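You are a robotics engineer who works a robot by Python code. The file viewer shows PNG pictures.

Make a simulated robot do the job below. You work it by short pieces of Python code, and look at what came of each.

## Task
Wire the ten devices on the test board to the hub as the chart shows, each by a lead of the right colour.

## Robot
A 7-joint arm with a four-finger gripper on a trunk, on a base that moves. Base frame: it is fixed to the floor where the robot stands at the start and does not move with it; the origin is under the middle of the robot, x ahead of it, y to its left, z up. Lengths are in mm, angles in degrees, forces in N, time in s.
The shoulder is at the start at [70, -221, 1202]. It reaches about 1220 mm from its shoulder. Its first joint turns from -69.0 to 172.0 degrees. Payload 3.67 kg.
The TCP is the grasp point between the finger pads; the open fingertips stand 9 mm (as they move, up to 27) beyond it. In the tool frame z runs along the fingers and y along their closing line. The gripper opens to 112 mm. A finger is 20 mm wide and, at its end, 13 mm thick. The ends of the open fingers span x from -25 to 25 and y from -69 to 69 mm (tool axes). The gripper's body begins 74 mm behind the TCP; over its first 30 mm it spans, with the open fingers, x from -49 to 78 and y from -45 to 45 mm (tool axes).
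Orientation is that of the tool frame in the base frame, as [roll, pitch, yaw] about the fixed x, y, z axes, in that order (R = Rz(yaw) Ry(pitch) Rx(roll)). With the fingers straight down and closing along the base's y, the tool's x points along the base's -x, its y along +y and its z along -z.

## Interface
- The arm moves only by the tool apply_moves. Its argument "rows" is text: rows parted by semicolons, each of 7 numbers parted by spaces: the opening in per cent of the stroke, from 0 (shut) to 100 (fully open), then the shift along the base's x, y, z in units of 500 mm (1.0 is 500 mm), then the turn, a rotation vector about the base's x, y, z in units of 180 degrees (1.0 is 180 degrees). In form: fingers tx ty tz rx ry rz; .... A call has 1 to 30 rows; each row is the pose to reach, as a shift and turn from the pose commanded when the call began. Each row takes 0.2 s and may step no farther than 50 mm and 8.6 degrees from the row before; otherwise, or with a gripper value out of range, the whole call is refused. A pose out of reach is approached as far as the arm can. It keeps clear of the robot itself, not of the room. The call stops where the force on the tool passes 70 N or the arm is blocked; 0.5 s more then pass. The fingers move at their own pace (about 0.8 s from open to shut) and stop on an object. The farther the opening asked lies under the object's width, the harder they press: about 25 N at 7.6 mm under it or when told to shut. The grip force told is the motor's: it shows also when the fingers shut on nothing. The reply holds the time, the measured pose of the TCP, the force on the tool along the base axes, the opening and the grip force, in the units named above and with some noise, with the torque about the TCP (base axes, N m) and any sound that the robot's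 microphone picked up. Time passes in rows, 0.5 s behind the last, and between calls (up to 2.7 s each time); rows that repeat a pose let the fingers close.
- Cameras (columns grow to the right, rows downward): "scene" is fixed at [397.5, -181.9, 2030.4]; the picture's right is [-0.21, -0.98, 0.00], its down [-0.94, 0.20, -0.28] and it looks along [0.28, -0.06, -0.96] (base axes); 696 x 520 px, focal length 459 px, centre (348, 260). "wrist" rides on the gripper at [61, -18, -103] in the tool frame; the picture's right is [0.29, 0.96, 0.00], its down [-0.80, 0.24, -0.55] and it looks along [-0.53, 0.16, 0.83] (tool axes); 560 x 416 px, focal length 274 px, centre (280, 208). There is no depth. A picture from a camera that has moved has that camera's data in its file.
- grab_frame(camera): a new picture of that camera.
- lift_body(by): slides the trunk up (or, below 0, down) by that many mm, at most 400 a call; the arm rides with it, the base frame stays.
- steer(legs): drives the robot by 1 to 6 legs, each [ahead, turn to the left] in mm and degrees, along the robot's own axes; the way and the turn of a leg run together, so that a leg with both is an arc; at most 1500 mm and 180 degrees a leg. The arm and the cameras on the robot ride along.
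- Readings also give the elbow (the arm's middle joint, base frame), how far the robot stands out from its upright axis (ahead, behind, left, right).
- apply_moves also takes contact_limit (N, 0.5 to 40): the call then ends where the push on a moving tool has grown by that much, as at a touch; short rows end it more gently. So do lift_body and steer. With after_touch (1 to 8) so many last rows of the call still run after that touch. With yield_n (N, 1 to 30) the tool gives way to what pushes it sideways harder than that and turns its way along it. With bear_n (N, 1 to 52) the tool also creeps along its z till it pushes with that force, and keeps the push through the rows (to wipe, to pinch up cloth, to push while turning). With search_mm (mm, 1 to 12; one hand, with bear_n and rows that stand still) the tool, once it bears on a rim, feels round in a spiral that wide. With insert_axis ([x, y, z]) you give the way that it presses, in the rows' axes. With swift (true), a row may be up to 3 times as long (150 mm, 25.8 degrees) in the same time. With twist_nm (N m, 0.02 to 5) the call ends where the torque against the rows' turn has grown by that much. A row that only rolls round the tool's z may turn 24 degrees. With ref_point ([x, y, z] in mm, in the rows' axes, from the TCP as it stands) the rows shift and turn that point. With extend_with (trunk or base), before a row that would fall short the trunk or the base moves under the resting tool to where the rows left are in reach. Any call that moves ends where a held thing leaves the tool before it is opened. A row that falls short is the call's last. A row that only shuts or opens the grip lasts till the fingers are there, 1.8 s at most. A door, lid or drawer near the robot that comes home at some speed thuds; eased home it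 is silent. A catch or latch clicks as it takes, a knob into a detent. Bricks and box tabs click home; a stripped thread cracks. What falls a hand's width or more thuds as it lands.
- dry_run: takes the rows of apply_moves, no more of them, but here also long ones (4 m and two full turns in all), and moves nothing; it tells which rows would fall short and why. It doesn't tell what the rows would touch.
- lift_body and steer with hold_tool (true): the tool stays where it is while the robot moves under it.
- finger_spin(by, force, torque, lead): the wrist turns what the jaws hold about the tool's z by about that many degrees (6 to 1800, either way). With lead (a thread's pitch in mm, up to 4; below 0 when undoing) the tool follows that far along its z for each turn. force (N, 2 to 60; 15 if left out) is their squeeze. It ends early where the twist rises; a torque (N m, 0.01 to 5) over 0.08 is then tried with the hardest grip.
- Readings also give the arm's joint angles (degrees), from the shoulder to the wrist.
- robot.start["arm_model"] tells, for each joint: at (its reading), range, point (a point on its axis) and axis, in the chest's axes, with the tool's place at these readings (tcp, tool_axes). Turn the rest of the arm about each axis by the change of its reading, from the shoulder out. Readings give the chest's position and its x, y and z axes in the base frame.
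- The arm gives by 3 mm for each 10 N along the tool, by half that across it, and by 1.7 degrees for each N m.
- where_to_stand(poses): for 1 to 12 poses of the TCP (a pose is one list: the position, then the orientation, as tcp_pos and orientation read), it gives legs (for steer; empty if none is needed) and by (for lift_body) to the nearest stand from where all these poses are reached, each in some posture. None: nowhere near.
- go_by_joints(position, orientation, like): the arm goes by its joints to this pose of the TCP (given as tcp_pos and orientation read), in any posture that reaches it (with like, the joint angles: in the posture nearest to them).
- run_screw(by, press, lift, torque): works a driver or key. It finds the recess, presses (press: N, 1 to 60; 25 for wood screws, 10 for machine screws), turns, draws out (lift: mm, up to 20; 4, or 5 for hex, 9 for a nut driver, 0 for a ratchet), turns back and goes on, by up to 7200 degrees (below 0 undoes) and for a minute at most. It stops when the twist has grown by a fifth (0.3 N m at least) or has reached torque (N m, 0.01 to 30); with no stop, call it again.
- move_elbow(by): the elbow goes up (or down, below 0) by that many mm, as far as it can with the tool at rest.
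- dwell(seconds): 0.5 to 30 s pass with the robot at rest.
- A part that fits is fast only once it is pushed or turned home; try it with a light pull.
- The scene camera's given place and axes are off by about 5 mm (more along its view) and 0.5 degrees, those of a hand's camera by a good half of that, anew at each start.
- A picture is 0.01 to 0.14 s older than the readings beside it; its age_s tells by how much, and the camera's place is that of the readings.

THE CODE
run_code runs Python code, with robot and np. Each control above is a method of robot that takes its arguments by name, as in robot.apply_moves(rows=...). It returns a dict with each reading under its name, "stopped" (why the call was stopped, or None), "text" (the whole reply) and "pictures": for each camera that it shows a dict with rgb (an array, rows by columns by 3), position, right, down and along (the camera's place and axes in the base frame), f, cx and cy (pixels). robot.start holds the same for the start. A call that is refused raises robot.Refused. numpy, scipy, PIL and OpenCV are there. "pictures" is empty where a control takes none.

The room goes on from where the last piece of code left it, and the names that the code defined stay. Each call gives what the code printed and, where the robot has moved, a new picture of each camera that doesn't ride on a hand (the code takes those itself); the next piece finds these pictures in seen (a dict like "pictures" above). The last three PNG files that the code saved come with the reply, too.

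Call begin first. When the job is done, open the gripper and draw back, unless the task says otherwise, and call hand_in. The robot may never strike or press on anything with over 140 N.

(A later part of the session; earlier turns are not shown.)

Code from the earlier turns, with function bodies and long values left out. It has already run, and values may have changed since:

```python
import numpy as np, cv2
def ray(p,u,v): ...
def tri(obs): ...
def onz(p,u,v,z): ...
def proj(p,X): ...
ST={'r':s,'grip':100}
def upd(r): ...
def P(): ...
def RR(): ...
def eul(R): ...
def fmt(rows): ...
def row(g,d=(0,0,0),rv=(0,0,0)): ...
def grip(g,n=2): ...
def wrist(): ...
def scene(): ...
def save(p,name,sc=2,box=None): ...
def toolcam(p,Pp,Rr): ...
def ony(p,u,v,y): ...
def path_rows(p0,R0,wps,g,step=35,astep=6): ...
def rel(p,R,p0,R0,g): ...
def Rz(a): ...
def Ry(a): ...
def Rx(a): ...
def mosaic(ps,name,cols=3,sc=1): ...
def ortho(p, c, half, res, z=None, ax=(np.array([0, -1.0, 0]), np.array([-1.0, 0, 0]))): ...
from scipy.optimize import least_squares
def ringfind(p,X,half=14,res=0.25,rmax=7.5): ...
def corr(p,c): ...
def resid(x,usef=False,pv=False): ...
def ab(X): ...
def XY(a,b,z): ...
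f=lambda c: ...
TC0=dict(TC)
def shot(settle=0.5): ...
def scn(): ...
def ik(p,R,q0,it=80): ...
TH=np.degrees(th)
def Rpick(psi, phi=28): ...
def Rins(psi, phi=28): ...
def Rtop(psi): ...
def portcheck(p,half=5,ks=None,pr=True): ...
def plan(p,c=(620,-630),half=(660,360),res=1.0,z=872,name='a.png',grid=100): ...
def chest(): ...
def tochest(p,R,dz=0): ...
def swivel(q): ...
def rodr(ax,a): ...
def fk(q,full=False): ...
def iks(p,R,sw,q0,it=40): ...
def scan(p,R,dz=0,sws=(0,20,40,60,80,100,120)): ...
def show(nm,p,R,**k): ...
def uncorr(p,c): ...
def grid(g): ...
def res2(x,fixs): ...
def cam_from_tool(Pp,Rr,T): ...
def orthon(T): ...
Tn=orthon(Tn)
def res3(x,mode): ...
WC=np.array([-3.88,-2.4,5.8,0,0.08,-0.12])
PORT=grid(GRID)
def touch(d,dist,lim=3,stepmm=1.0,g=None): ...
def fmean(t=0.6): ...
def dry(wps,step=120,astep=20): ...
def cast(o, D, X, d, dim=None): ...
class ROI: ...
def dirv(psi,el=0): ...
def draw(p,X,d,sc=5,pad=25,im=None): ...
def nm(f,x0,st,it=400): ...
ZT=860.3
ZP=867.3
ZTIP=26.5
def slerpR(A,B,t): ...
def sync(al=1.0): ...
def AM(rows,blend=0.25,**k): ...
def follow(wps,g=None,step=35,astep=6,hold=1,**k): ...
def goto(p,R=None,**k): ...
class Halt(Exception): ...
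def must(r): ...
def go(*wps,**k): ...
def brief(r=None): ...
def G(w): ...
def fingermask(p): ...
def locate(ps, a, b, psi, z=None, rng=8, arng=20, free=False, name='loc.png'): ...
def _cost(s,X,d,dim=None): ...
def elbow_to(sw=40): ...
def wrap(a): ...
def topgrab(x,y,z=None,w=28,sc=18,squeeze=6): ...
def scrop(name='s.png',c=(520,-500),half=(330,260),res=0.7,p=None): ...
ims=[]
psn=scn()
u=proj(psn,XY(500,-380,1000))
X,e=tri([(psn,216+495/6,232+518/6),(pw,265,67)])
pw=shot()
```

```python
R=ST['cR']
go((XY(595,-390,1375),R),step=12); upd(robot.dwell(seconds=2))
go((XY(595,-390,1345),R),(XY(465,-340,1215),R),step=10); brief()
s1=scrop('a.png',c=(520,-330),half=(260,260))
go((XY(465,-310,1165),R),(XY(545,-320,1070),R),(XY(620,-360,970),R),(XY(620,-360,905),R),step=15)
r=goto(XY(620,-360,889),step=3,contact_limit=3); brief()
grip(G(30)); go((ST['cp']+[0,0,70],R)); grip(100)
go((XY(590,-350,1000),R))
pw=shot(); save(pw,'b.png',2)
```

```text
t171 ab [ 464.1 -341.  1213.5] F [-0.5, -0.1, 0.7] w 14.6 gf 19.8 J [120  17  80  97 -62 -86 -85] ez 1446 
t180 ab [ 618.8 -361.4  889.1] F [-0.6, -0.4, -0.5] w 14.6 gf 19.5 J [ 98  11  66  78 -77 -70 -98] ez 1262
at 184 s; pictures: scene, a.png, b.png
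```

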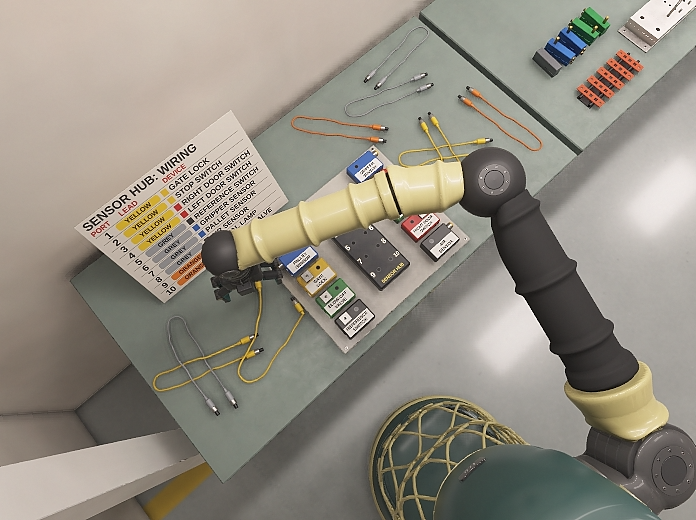

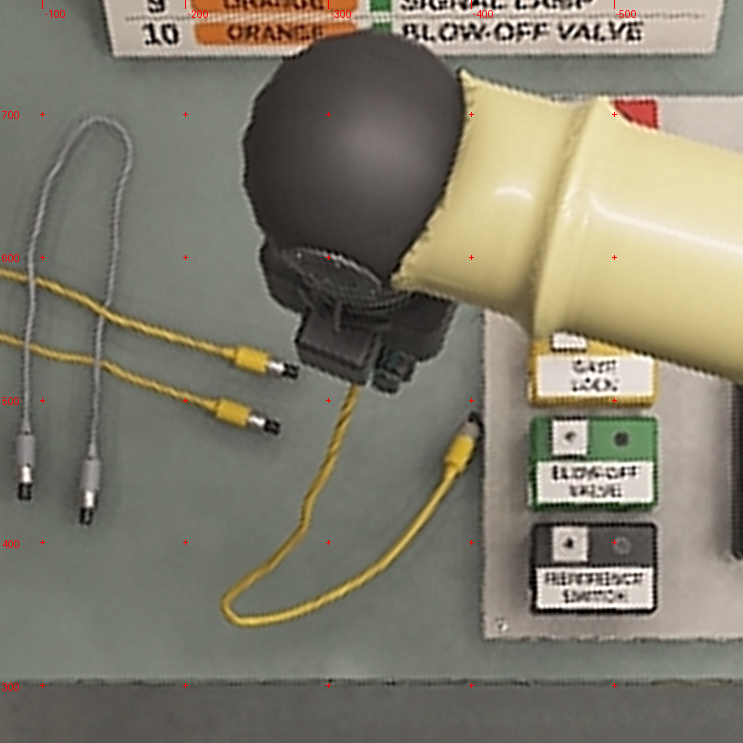

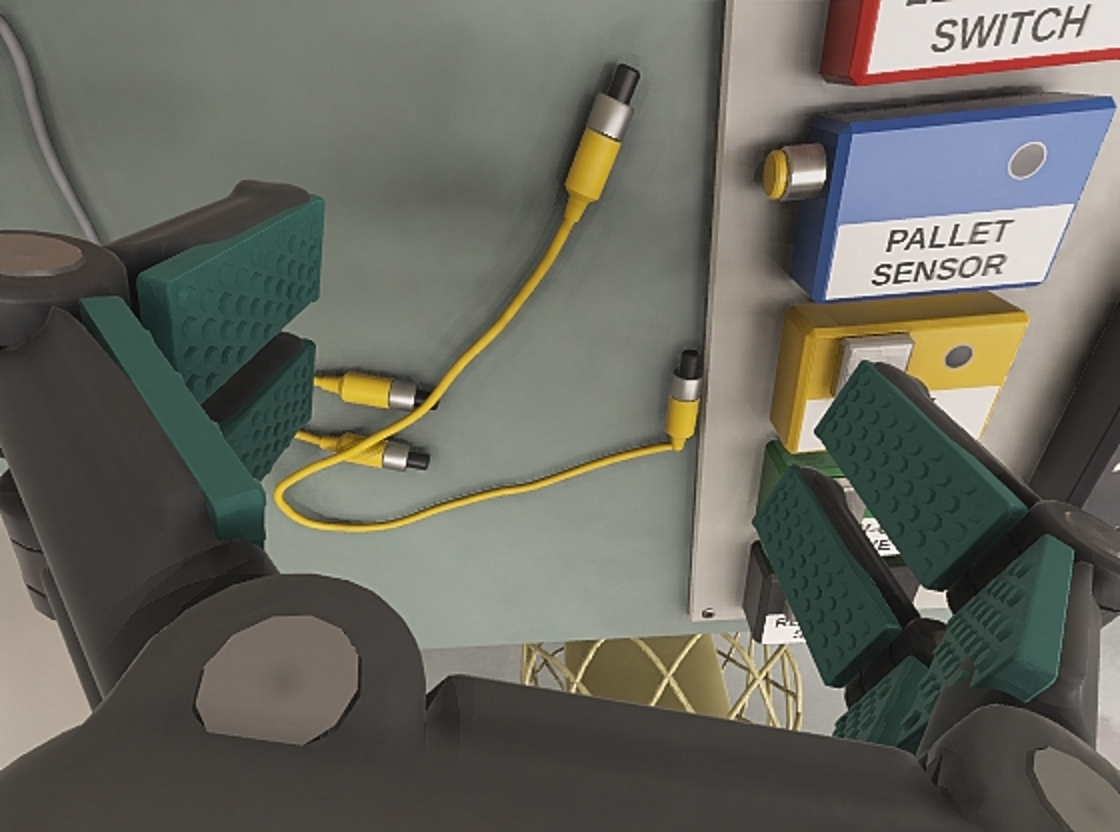

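```python
xa=locate(pw,603,-353,-20,name='a.png')
elbow_to(38)
PHI=25.; S0_=12.
def lowpose(x,phi=None,s0=None,zt=None):
    phi=phi or PHI; s0=S0_ if s0 is None else s0; zt=ZT if zt is None else zt
    R=Rpick(x[2],phi); C=XY(x[0],x[1],zt)+s0*dirv(x[2])
    return C+25*R[:,0]-ZTIP*R[:,2],R
pl,Rl=lowpose(xa); print(ab(pl))
print(dry([(pl+[0,0,110],Rl),(pl,Rl)]))
show('pick',pl,Rl,sws=(20,40,60))
go((pl+[0,0,110],Rl)); go((pl+[0,0,45],Rl)); brief()
pw2=shot(); xa2=locate(pw2,*xa,rng=4,arng=5,name='b.png'); save(pw2,'c.png',1.5)
```

```text
plug a,b,psi [ 603.8 -356.8  -19.6] z 867.3 el 0 cost 0.33
swivel 68 -> 39
[ 602.41 -356.34  894.16]
every row is in reach
pick
    20 [ 119  -17   31  100 -125  -68  -28] margin 5 ez 1407 
    40 [ 110   -6   43  100 -135  -80  -39] margin 17 ez 1348 
    60 [  98    4   56  100 -146  -90  -51] margin 18 ez 1256 
t189 ab [ 604.7 -357.7  935.7] F [1.3, -0.9, 0.0] w 111.5 gf 0.1 J [ 120  -12   36  102 -126  -72  -34] ez 1425 
plug a,b,psi [ 605.2 -355.8  -26.8] z 867.3 el 0 cost 0.23
at 190 s; pictures: scene, a.png, b.png, c.png
```

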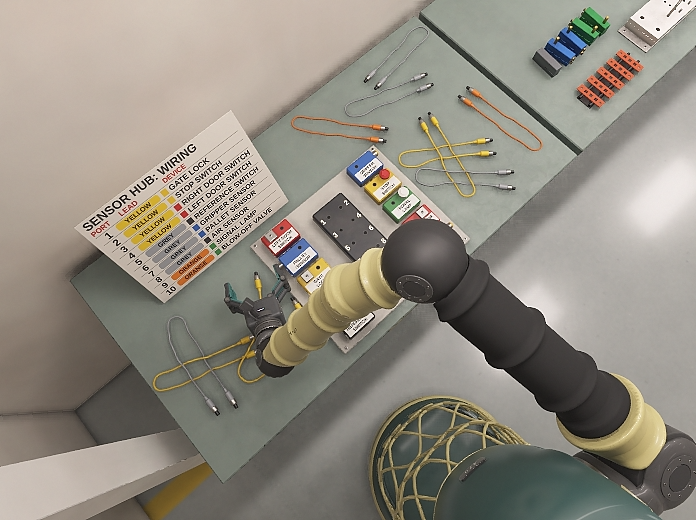

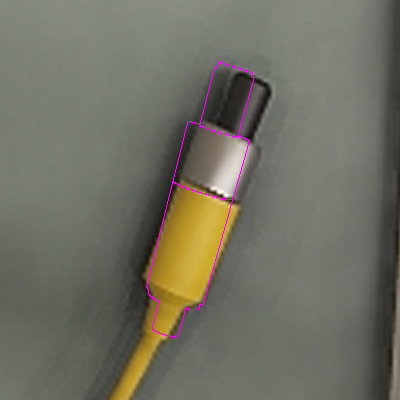

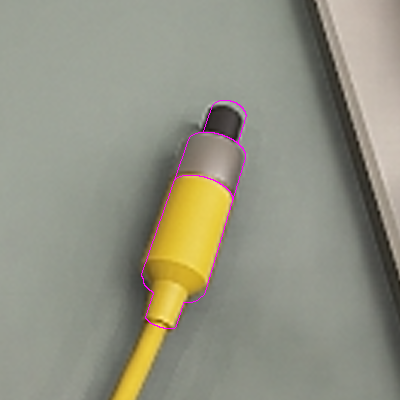

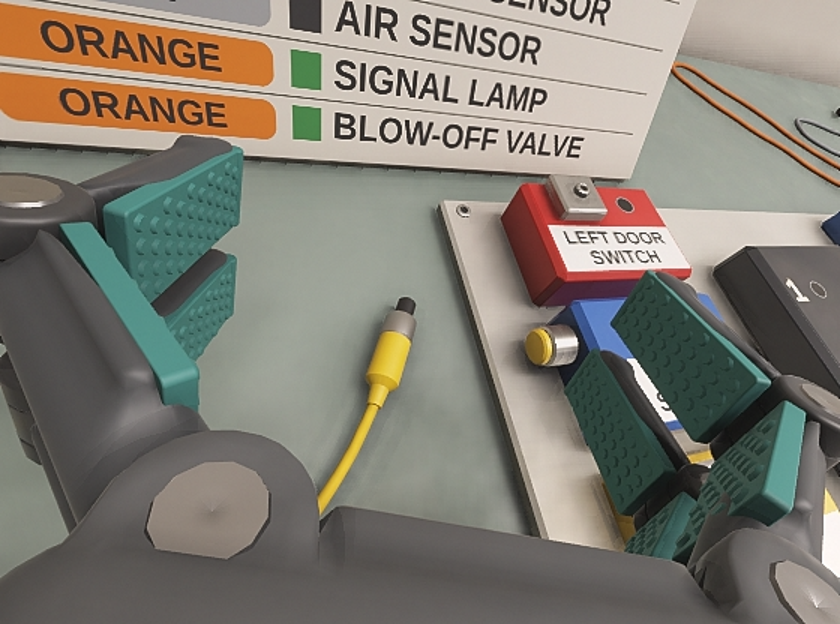

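```python
def locate(ps,a,b,psi,z=None,rng=8,arng=20,free=False,name='loc.png'):
    if isinstance(ps,dict): ps=[ps]
    z=ZP if z is None else z
    X=lambda x: XY(x[0],x[1],z)-24*dirv(x[2])
    x=np.r_[ab(XY(a,b,z)+24*dirv(psi))[:2],psi]
    if rng:
        rois=[ROI(p,X(x),dirv(psi),margin=rng+5) for p in ps]
        for r in rois:
            r.D=r.D[::5];r.I=r.I[::5];r.tot=(r.I**2).sum()
        best=(9,None)
        for da in np.linspace(-rng,rng,int(rng/2)*2+1 if rng<7 else int(rng/3)*2+1):
            for db in np.linspace(-rng,rng,int(rng/2)*2+1 if rng<7 else int(rng/3)*2+1):
                for dp in np.linspace(-arng,arng,int(arng/10)*2+1) if arng>=10 else [0]:
                    y=x+[da,db,dp]; c=sum(r.cost(X(y),dirv(y[2])) for r in rois)
                    if c<best[0]: best=(c,y)
        x=best[1]
    for it in range(3):
        rois=[ROI(p,X(x),dirv(x[2]),margin=5,mask=fingermask(p)) for p in ps]
        x,c=nm(lambda x:sum(r.cost(X(x),dirv(x[2])) for r in rois),x,np.array([1.5,1.5,5])*(-1)**it,120)
    el=0;X0=X(x)
    if free:
        F=lambda y: XY(*y[:3])-24*dirv(y[3],y[4])
        y=np.array([x[0],x[1],z,x[2],0.])
        for it in range(2):
            y,c=nm(lambda y:sum(r.cost(F(y),dirv(y[3],y[4])) for r in rois),y,[1,1,2,3,4],300)
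            rois=[ROI(p,F(y),dirv(y[3],y[4]),margin=5,mask=fingermask(p)) for p in ps]
        X0=F(y);x=y[[0,1,3]];el=y[4]
    out=np.r_[ab(X0)[:2],x[2]]
    print('plug a,b,psi',np.round(out,1),'z',round(X0[2],1),'el',round(el,1),'cost',round(c/len(ps),2))
    ims=[draw(p,X0,dirv(x[2],el)) for p in ps]
    if name: mosaic(ims,name,len(ims),1)
    return out if not free else np.r_[out,X0[2],el]
xa=locate([pw,pw2],*xa2,rng=0,free=True,name='a.png')
def lowgrab(x,phi=None,s0=None,zt=None,w=27):
    pl,Rl=lowpose(x,phi,s0,zt)
    if ST['grip']!=G(w): grip(G(w))
    go((pl+[0,0,30],Rl)); must(goto(pl+[0,0,5],step=6,contact_limit=4))
    r=touch((0,0,-1),9,lim=2.5,stepmm=0.7); zc=P()[2]; print('touch',round(zc-pl[2],1), (r['stopped'] or 'NO TOUCH')[:20])
    r=grip(G(5),3); brief()
    return r
lowgrab(xa2)
pg=shot(); ST['Pg']=P();ST['Rg']=RR()
go((ST['cp']+[0,0,60],ST['cR']),step=15); brief()
pg2=shot()
mosaic([pg['rgb'][100:300,200:380],pg2['rgb'][100:300,200:380]],'b.png',2,5)
```

```text
plug a,b,psi [ 604.3 -355.2  -27.5] z 872.5 el -9.4 cost 0.25
touch 0.5 stopped in row 12: t
t197 ab [ 604.4 -354.5  894.6] F [0.3, 0.5, 0.9] w 15.4 gf 22.1 J [ 114  -13   37   97 -122  -76  -34] ez 1377 
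t199 ab [ 605.1 -353.4  955.3] F [0.2, -0.3, -0.2] w 15.4 gf 22.1 J [ 117  -10   42   99 -121  -79  -38] ez 1412
at 200 s; pictures: scene, a.png, b.png
```

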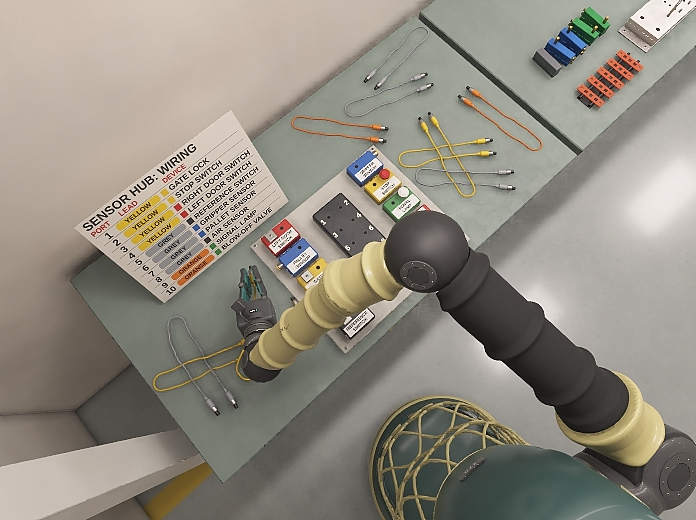

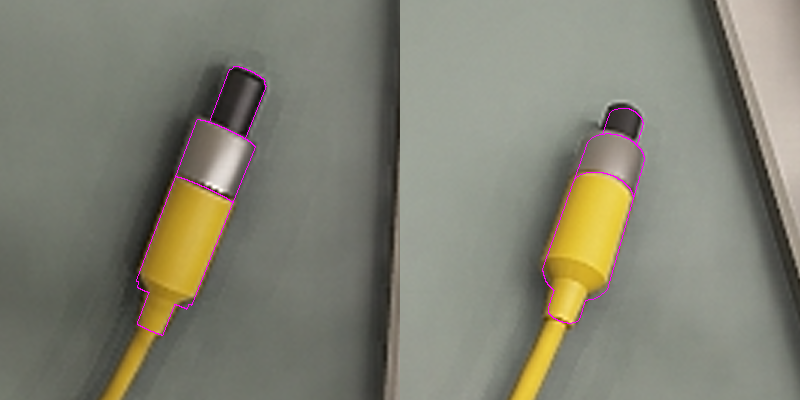

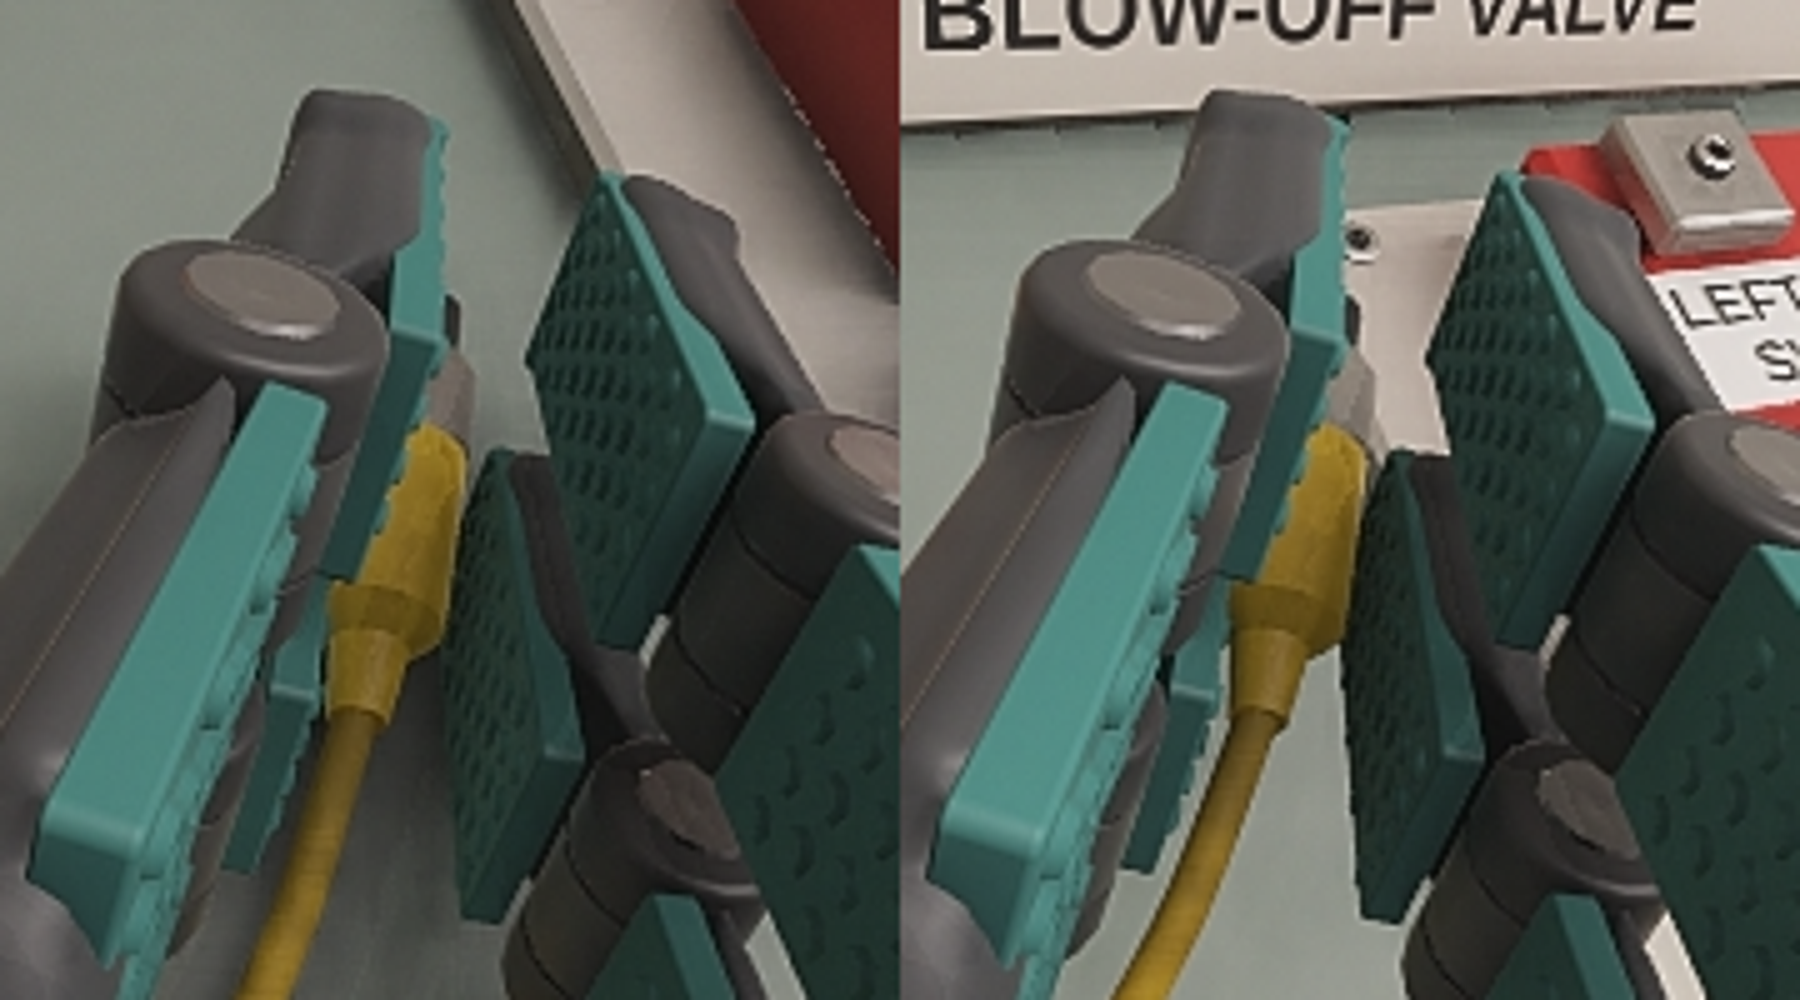

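```python
Tavg=dict(TC0); Tavg['position']=np.array([61.0,-18.4,-104.3])
for k in ('right','down','along'): Tavg[k]=Tn[k]
TC=corr(orthon(Tavg),WC); print(TC['position'])
def tview(p): 
    q=dict(TC); q['rgb']=p['rgb']; return q
def hand_pose(s0,h,phi,y=0,yaw=0):
    ph=np.radians(phi); d=np.array([np.sin(ph),0,np.cos(ph)]); hh=np.array([np.cos(ph),0,-np.sin(ph)])
    X=np.array([-25,y,ZTIP])+h*hh-s0*d
    d2=d+np.array([0,np.radians(yaw),0]); d2/=np.linalg.norm(d2)
    return X+6*d-6*d2,d2
def drawhand(p,X,d,box=(255,140,315,260),sc=8):
    q=tview(p)
    U,Vv=np.meshgrid(np.arange(box[0],box[2],1/sc),np.arange(box[1],box[3],1/sc))
    I=cv2.remap(q['rgb'],(U-.5).astype(np.float32),(Vv-.5).astype(np.float32),cv2.INTER_CUBIC)
    I=(255*(I/255.)**0.7).astype(np.uint8)
    if X is None: return I
    D=q['along']+((U-q['cx'])/q['f'])[...,None]*q['right']+((Vv-q['cy'])/q['f'])[...,None]*q['down']
    lab=cast(np.array(q['position']),D,X,d)
    e=(lab!=np.roll(lab,1,0))|(lab!=np.roll(lab,1,1)); I[e]=(255,0,255); return I
mosaic([drawhand(pg2,None,None),drawhand(pg2,*hand_pose(12,7,25)),drawhand(pg2,*hand_pose(12,11.5,16))],'a.png',3,1)
```

```text
[ 58.72 -21.77 -98.14]
at 200 s; pictures: a.png
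```

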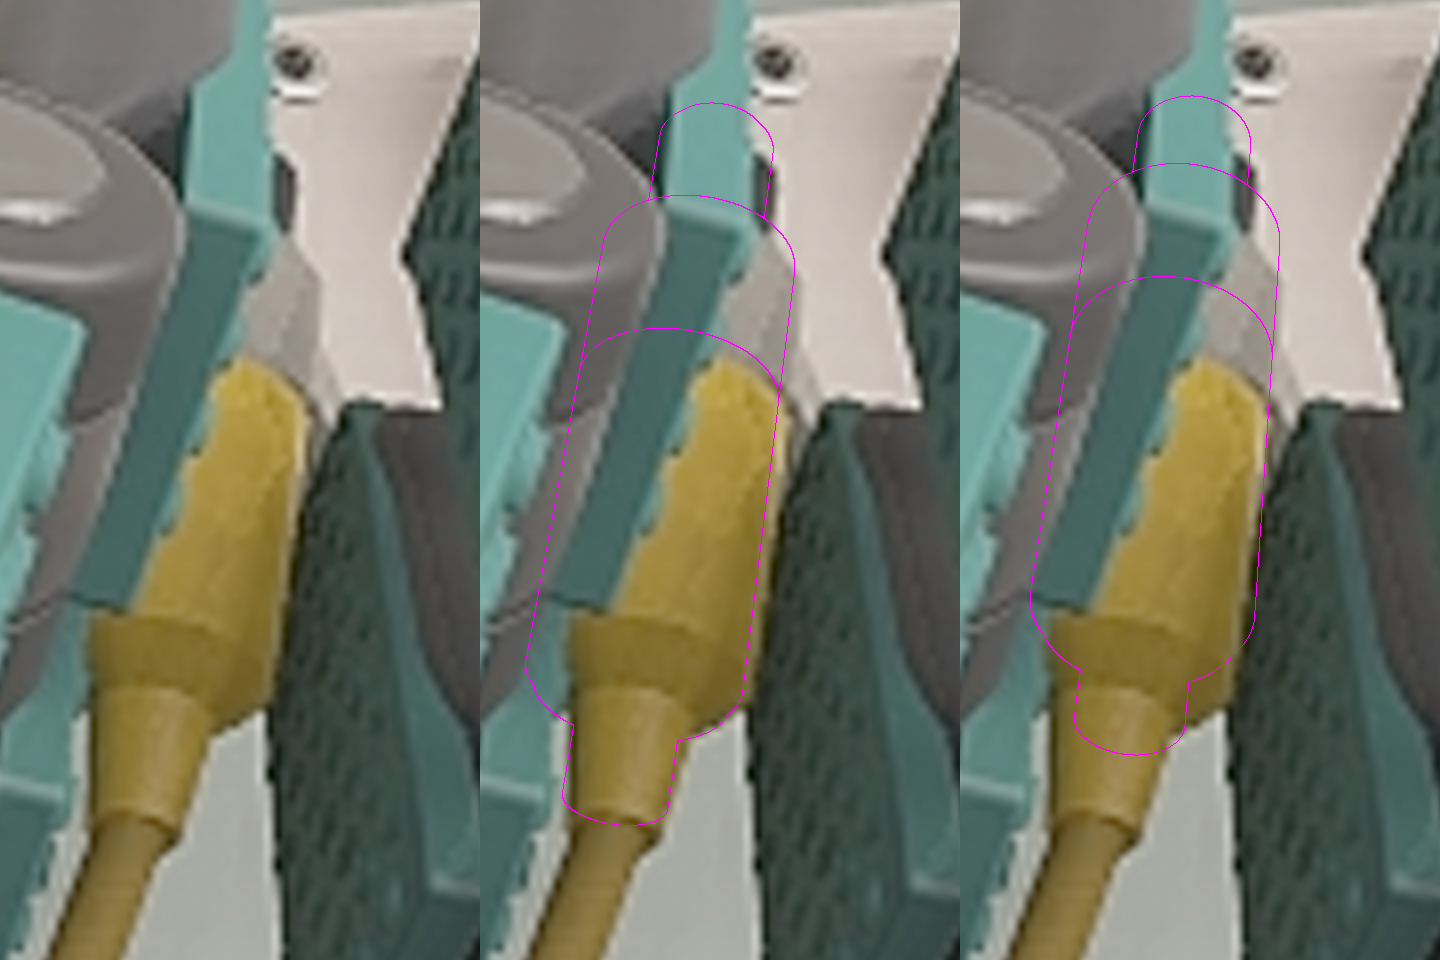

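```python
def Rplug(psi,pitch,phi=None):
    return Rz(TH+psi)@Ry(pitch)@Rz(-TH)@Rpick(0,phi or PHI)
def turnpath(p0,p1,psi0,psi1,pit0=0,pit1=90,n=8,phi=None):
    return [(p0+(p1-p0)*t,Rplug(psi0+(psi1-psi0)*t,pit0+(pit1-pit0)*min(1,t*1.4),phi)) for t in np.linspace(0,1,n+1)[1:]]
def tip_tool(hp): X,d=hp; return X+48*d
def pose_for(port,R,hp,above):
    return PORT[port]+np.array([0,0,above])-R@tip_tool(hp)
HP=hand_pose(13.5,7,25,y=0)
Ri=Rplug(-180,90); print(np.abs(Ri-Rins(0,25)).max())
ph=pose_for('gate',Ri,HP,60)
p0=XY(540,-400,1010)
go((p0,ST['cR']),*turnpath(p0,ph,xa2[2],-180),step=20,astep=5); brief()
go((pose_for('gate',Ri,HP,15),Ri),step=10); brief()
pw=shot(); o=portcheck(pw); save(pw,'a.png',2)
scrop('s.png',c=(520,-450),half=(260,260));
```

```text
3.3306690738754696e-16
t210 ab [ 511.3 -499.7 1010.8] F [0.1, -0.2, -0.1] w 15.4 gf 21.8 J [ 121   29   55  118 -101  -58   87] ez 1424 
t211 ab [ 508.3 -500.8  965.6] F [-0.7, 0.3, -0.4] w 15.4 gf 21.1 J [ 118   28   53  118 -106  -56   91] ez 1401 
{1: (-0.8, 0.5), 2: (-0.9, 0.5), 3: (-0.8, 0.5), 4: (-0.9, 0.5), 5: (-0.8, 0.5), 'blow': (-0.7, 0.6)}
at 212 s; pictures: scene, a.png, s.png
```

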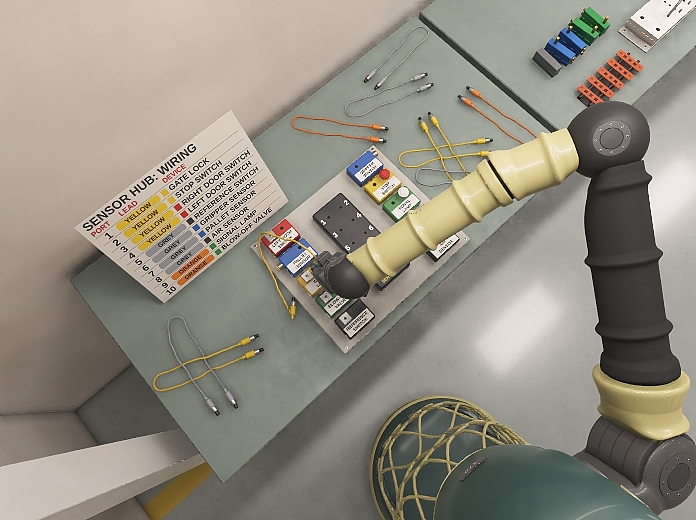

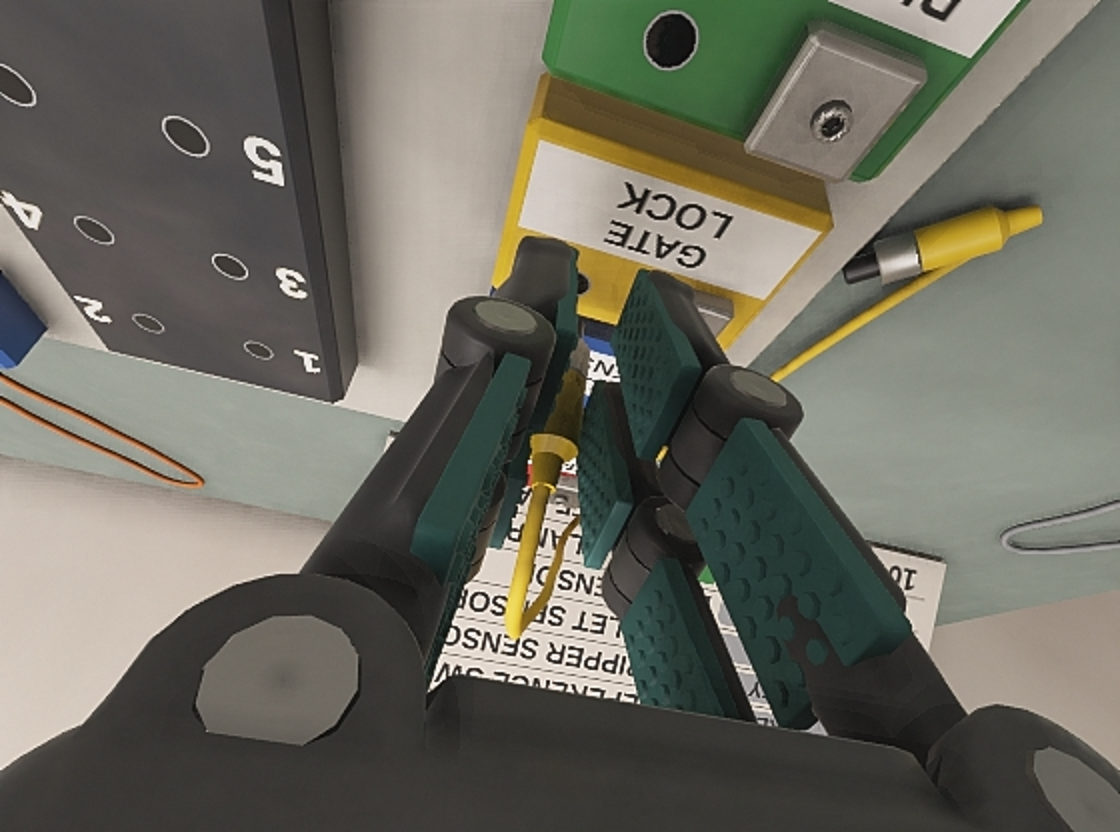

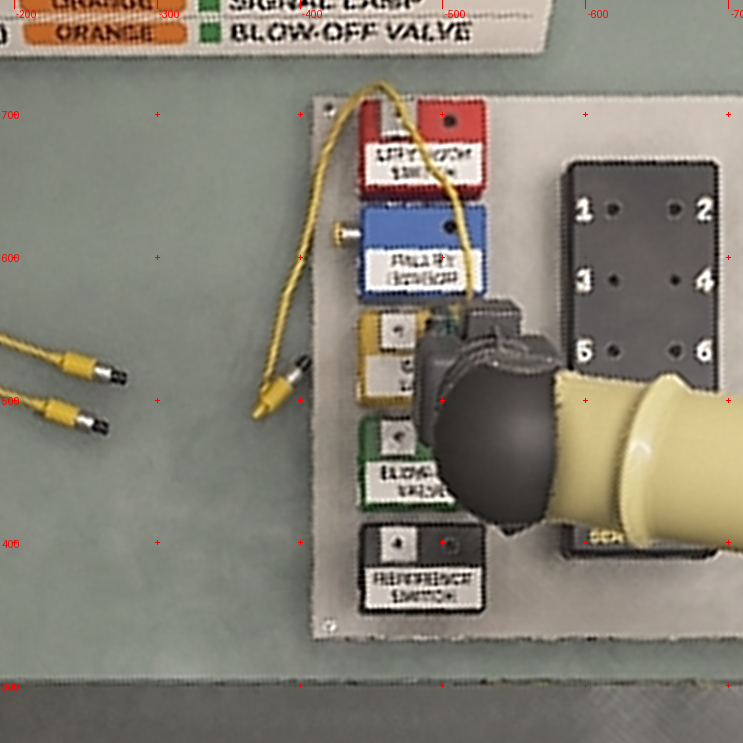

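```python
def pnp(p,pr=True):
    o=portcheck(p,half=4,pr=False)
    ks=list(o)
    if len(ks)>=3:
        d=np.array([o[k][1] for k in ks]); med=np.median(d,0); ks=[k for k,e in zip(ks,d) if np.linalg.norm(e-med)<1.5]
    f=lambda c: np.r_[np.ravel([(proj(corr(p,c),PORT[k])-o[k][0])/0.12 for k in ks]),c/np.array([1,1,1,.12,.12,.12])]
    s_=least_squares(f,np.zeros(6),loss='soft_l1'); q=corr(p,s_.x)
    Rc=np.array([q['right'],q['down'],q['along']]).T; Rt=np.array([TC['right'],TC['down'],TC['along']]).T
    R=Rc@Rt.T; pos=q['position']-R@TC['position']
    if pr: print('pnp',ks,'c',s_.x,'res %.2f'%(np.abs(s_.fun[:2*len(ks)]).max()*.12 if ks else -1),'vs reading',ab(pos-p['P']))
    return pos,R,len(ks)
def align(port,hp,off=(0,0),tol=0.35,it=3):
    for i in range(it):
        p=shot(); pos,R,n=pnp(p)
        tip=pos+R@tip_tool(hp); e=PORT[port]+XY(off[0],off[1],0)-tip
        print('tip err',ab(e))
        if np.linalg.norm(e[:2])<tol: break
        AM([row(ST['grip'],(e[0],e[1],0))]*2)
    return p,e
go((pose_for('gate',Ri,HP,7),Ri),step=5)
pw,e=align('gate',HP)
z0=P()[2]
r=touch((0,0,-1),20,lim=3,stepmm=0.7); brief(); print('went',z0-P()[2],'tip above was',-e[2]); print(r['wrist_torque'],fmean())
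pw=shot(); pos,R,n=pnp(pw); print(ab(pos+R@tip_tool(HP)-PORT['gate']))
mosaic([drawhand(pg2,None,None),drawhand(pw,None,None)],'a.png',2,1)
```

```text
pnp [3, 5] c [ 0.69 -1.59  1.27  0.06  0.06  0.04] res 0.04 vs reading [1.56 0.37 0.73]
tip err [-0.59 -0.14 -7.33]
pnp [3, 5] c [ 0.81 -1.54  1.01  0.06  0.07  0.03] res 0.04 vs reading [1.42 0.42 0.9 ]
tip err [-0.44 -0.2  -7.49]
pnp [3, 5] c [ 0.56 -1.8   1.42  0.03  0.01  0.06] res 0.03 vs reading [1.81 0.17 0.55]
tip err [-0.86  0.09 -7.16]
t220 ab [ 508.6 -500.4  945.2] F [-0.2, 0.2, 0.8] w 15.4 gf 21.1 J [ 116   28   52  118 -108  -56   92] ez 1388 stopped in row 20: the force on the tool changed by as much as was asked; the commanded pose now lies on the row's line, as far along as the tool got
went 11.099999999999909 tip above was 7.163040875646402
[-0.01, -0.06, 0.01] [0.91 0.37 0.93]
pnp [1, 2, 3, 4, 5] c [-0.41  0.9  -0.38 -0.03 -0.02 -0.07] res 0.06 vs reading [ 1.72 -0.53  0.56]
[-0.43 -0.06 -5.  ]
at 221 s; pictures: scene, a.png
```

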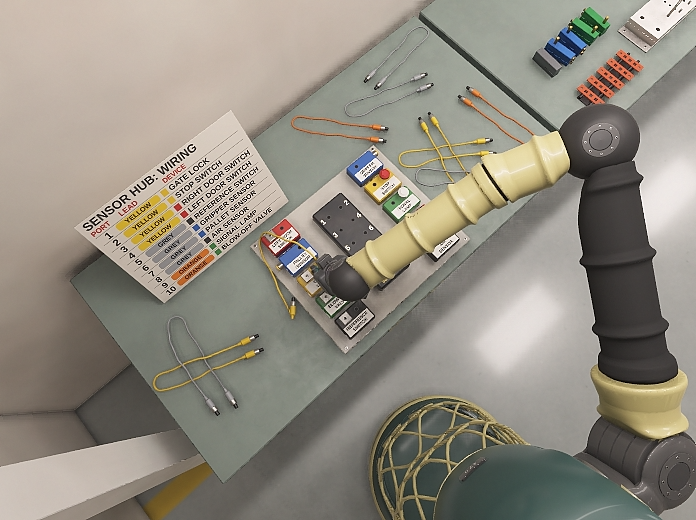

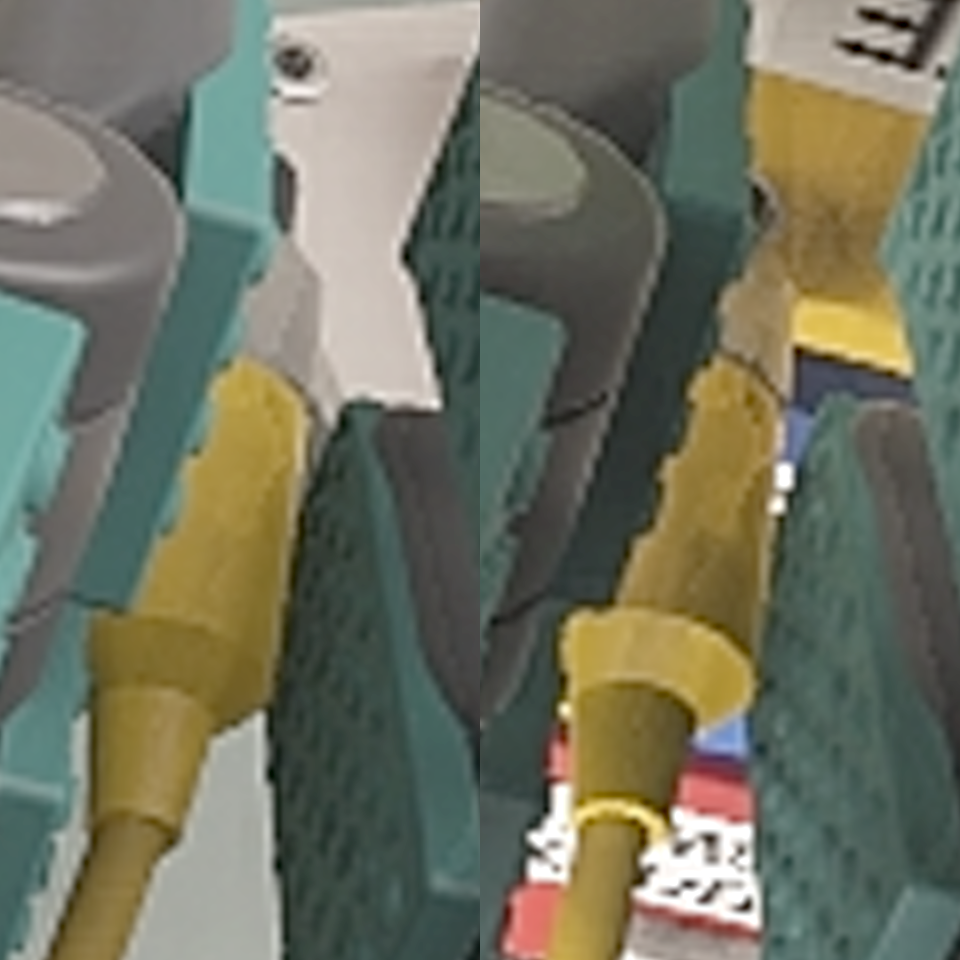

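```python
def depth(port,hp):
    pw=shot(0); pos,R,n=pnp(pw,pr=False); return ab(pos+R@tip_tool(hp)-PORT[port]),n,pw
for i in range(7):
    r=AM([row(ST['grip'],(0,0,-0.5*(k+1))) for k in range(3)]+[row(ST['grip'],(0,0,-1.5))]*2,contact_limit=20)
    d,n,pw=depth('gate',HP)
    print(i,'F',r.get('mean force'),'T',r['wrist_torque'],'z',r['tcp_pos'][2],'tip',d,n,r['stopped'])
    if r['stopped'] or r['force'][2]>18: break
mosaic([drawhand(pg2,None,None),drawhand(pw,None,None)],'a.png',2,1)
```

```text
0 F [2.57, 0.34, 3.16] T [0.01, -0.16, -0.04] z 945.0 tip [-0.68 -0.03 -5.42] 5 None
1 F [0.77, -0.46, 4.11] T [0.03, -0.1, 0.0] z 943.2 tip [-0.68 -0.08 -6.22] 6 None
2 F [0.75, -0.22, 4.48] T [0.03, -0.14, -0.02] z 942.8 tip [-0.56 -0.04 -7.38] 6 None
3 F [0.75, -0.02, 5.58] T [0.07, -0.18, -0.02] z 941.7 tip [-0.57 -0.03 -8.  ] 6 None
4 F [1.17, -0.86, 8.17] T [0.07, -0.19, -0.01] z 941.2 tip [-0.54 -0.04 -8.6 ] 5 None
5 F [0.5, -0.19, 8.71] T [0.09, -0.22, -0.04] z 941.0 tip [-0.51 -0.03 -8.81] 5 None
6 F [0.78, -1.13, 10.46] T [0.09, -0.29, -0.05] z 940.7 tip [-0.52  0.16 -9.31] 6 None
at 229 s; pictures: scene, a.png
```

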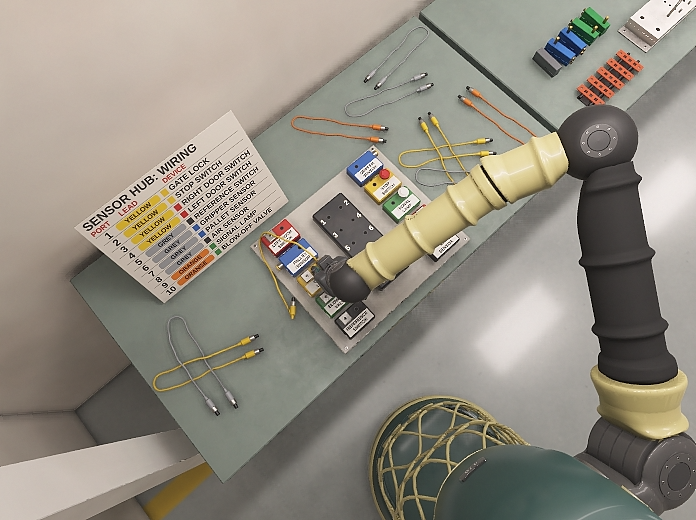

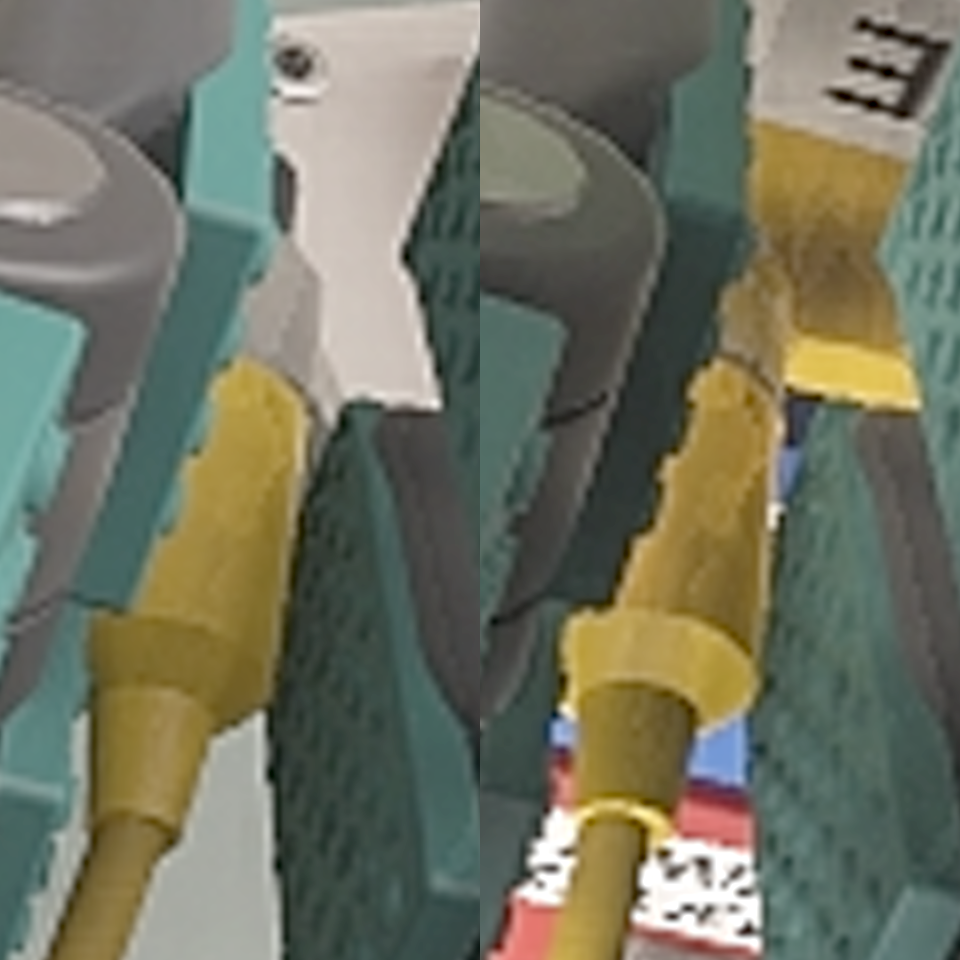

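```python
for i in range(8):
    r=AM([row(ST['grip'],(0,0,-0.5*(k+1))) for k in range(3)]+[row(ST['grip'],(0,0,-1.5))]*2,contact_limit=20)
    d,n,pw=depth('gate',HP)
    print(i,'F',r.get('mean force'),'T',r['wrist_torque'],'z',r['tcp_pos'][2],'tip',d,n,r['stopped'])
    if r['stopped'] or r['force'][2]>22: break
print(r['text'])
mosaic([drawhand(pg2,None,None),drawhand(pw,None,None)],'a.png',2,1)
```

```text
0 F [-0.56, -0.93, 11.65] T [0.13, -0.25, -0.02] z 940.2 tip [-0.46  0.26 -9.86] 5 None
1 F [0.65, -0.89, 14.46] T [0.17, -0.37, 0.0] z 939.0 tip [ -0.79   0.42 -10.58] 4 None
  >> heard: snap
2 F [0.6, -0.43, 11.57] T [0.12, -0.27, -0.06] z 936.2 tip [ -0.34   0.35 -13.38] 4 None
3 F [1.2, -0.81, 11.74] T [0.1, -0.32, -0.04] z 935.8 tip [ -0.17   0.37 -13.95] 5 None
4 F [2.5, -0.65, 14.86] T [0.16, -0.36, -0.06] z 935.3 tip [  0.31   0.45 -14.73] 4 None
5 F [2.97, 0.82, 19.77] T [0.12, -0.34, -0.1] z 935.2 tip [  0.35   0.42 -14.77] 5 None
6 F [2.68, 0.49, 22.18] T [0.1, -0.34, -0.07] z 935.2 tip [  0.37   0.43 -14.81] 4 None
7 F [3.32, -1.64, 26.98] T [-0.02, -0.22, -0.05] z 935.1 tip [  0.32   0.43 -14.89] 4 None
time_s: 238.8
tcp_pos: [691.7, -176.1, 935.1]
orientation: [180.0, 26.1, -150.1]
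force: [2.9, -2.0, 26.1]
mean force: [3.32, -1.64, 26.98]
wrist_torque: [-0.02, -0.22, -0.05]
gripper_width: 15.4
gripper_force: 20.9
joint angles: [115.3, 27.6, 51.8, 117.7, -110.9, -55.5, 93.9]
elbow: [692.7, -627.3, 1384.0]
joints allow a turn about the tool's z of: [90.0, -310.0]
trunk travel left (down, up): [-649.0, 191.0]
robot x, y, heading: [41.5, -468.6, 27.1]
stands out: [749.0, 280.0, 300.0, 529.0]
chest position: [39.1, -469.5, 1202.2]
chest axes: [[0.8912, 0.4536, 0.0014], [-0.4536, 0.8912, 0.0005], [-0.001, -0.0011, 1.0]]
at 239 s; pictures: scene, a.png
```

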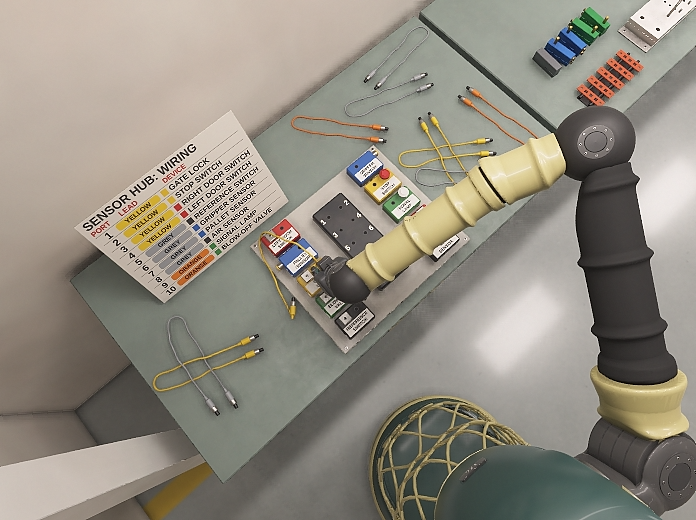

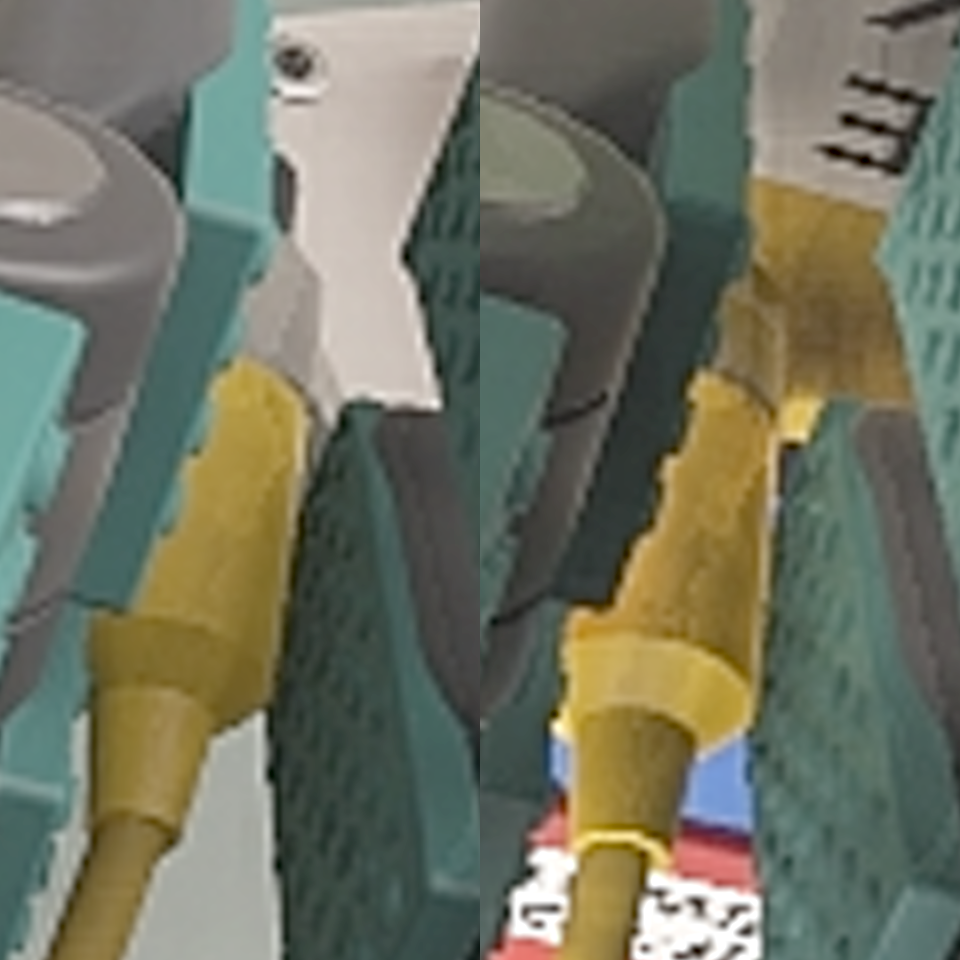

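```python
def unload(target=0.,it=8):
    for i in range(it):
        f=fmean(0.5)[2]
        if abs(f-target)<1.5: break
        dz=np.clip((f-target)*0.3,-3,6)
        AM([row(ST['grip'],(0,0,dz*(k+1)/3)) for k in range(3)]+[row(ST['grip'],(0,0,dz))])
    return f
print(unload(),P()); z0=P()[2]
print(unload(-4,4),P()[2]-z0)
print(unload(0,3))
grip(G(26))
R=ST['cR']
go((ST['cp']-R[:,2]*50,R),step=10); go((ST['cp']+XY(-40,0,50),R)); brief()
grip(100)
pw=shot(); save(pw,'a.png',2)
scrop('s.png',c=(520,-450),half=(260,260));
```

```text
0.56 [ 692.3 -176.9  934.6]
-3.83 0.1999999999999318
-1.07
t254 ab [ 446.3 -500.7 1030.2] F [-0.7, 0.2, -0.3] w 26.0 gf 0.0 J [ 125   31   55  126 -101  -60   93] ez 1449
at 256 s; pictures: scene, a.png, s.png
```

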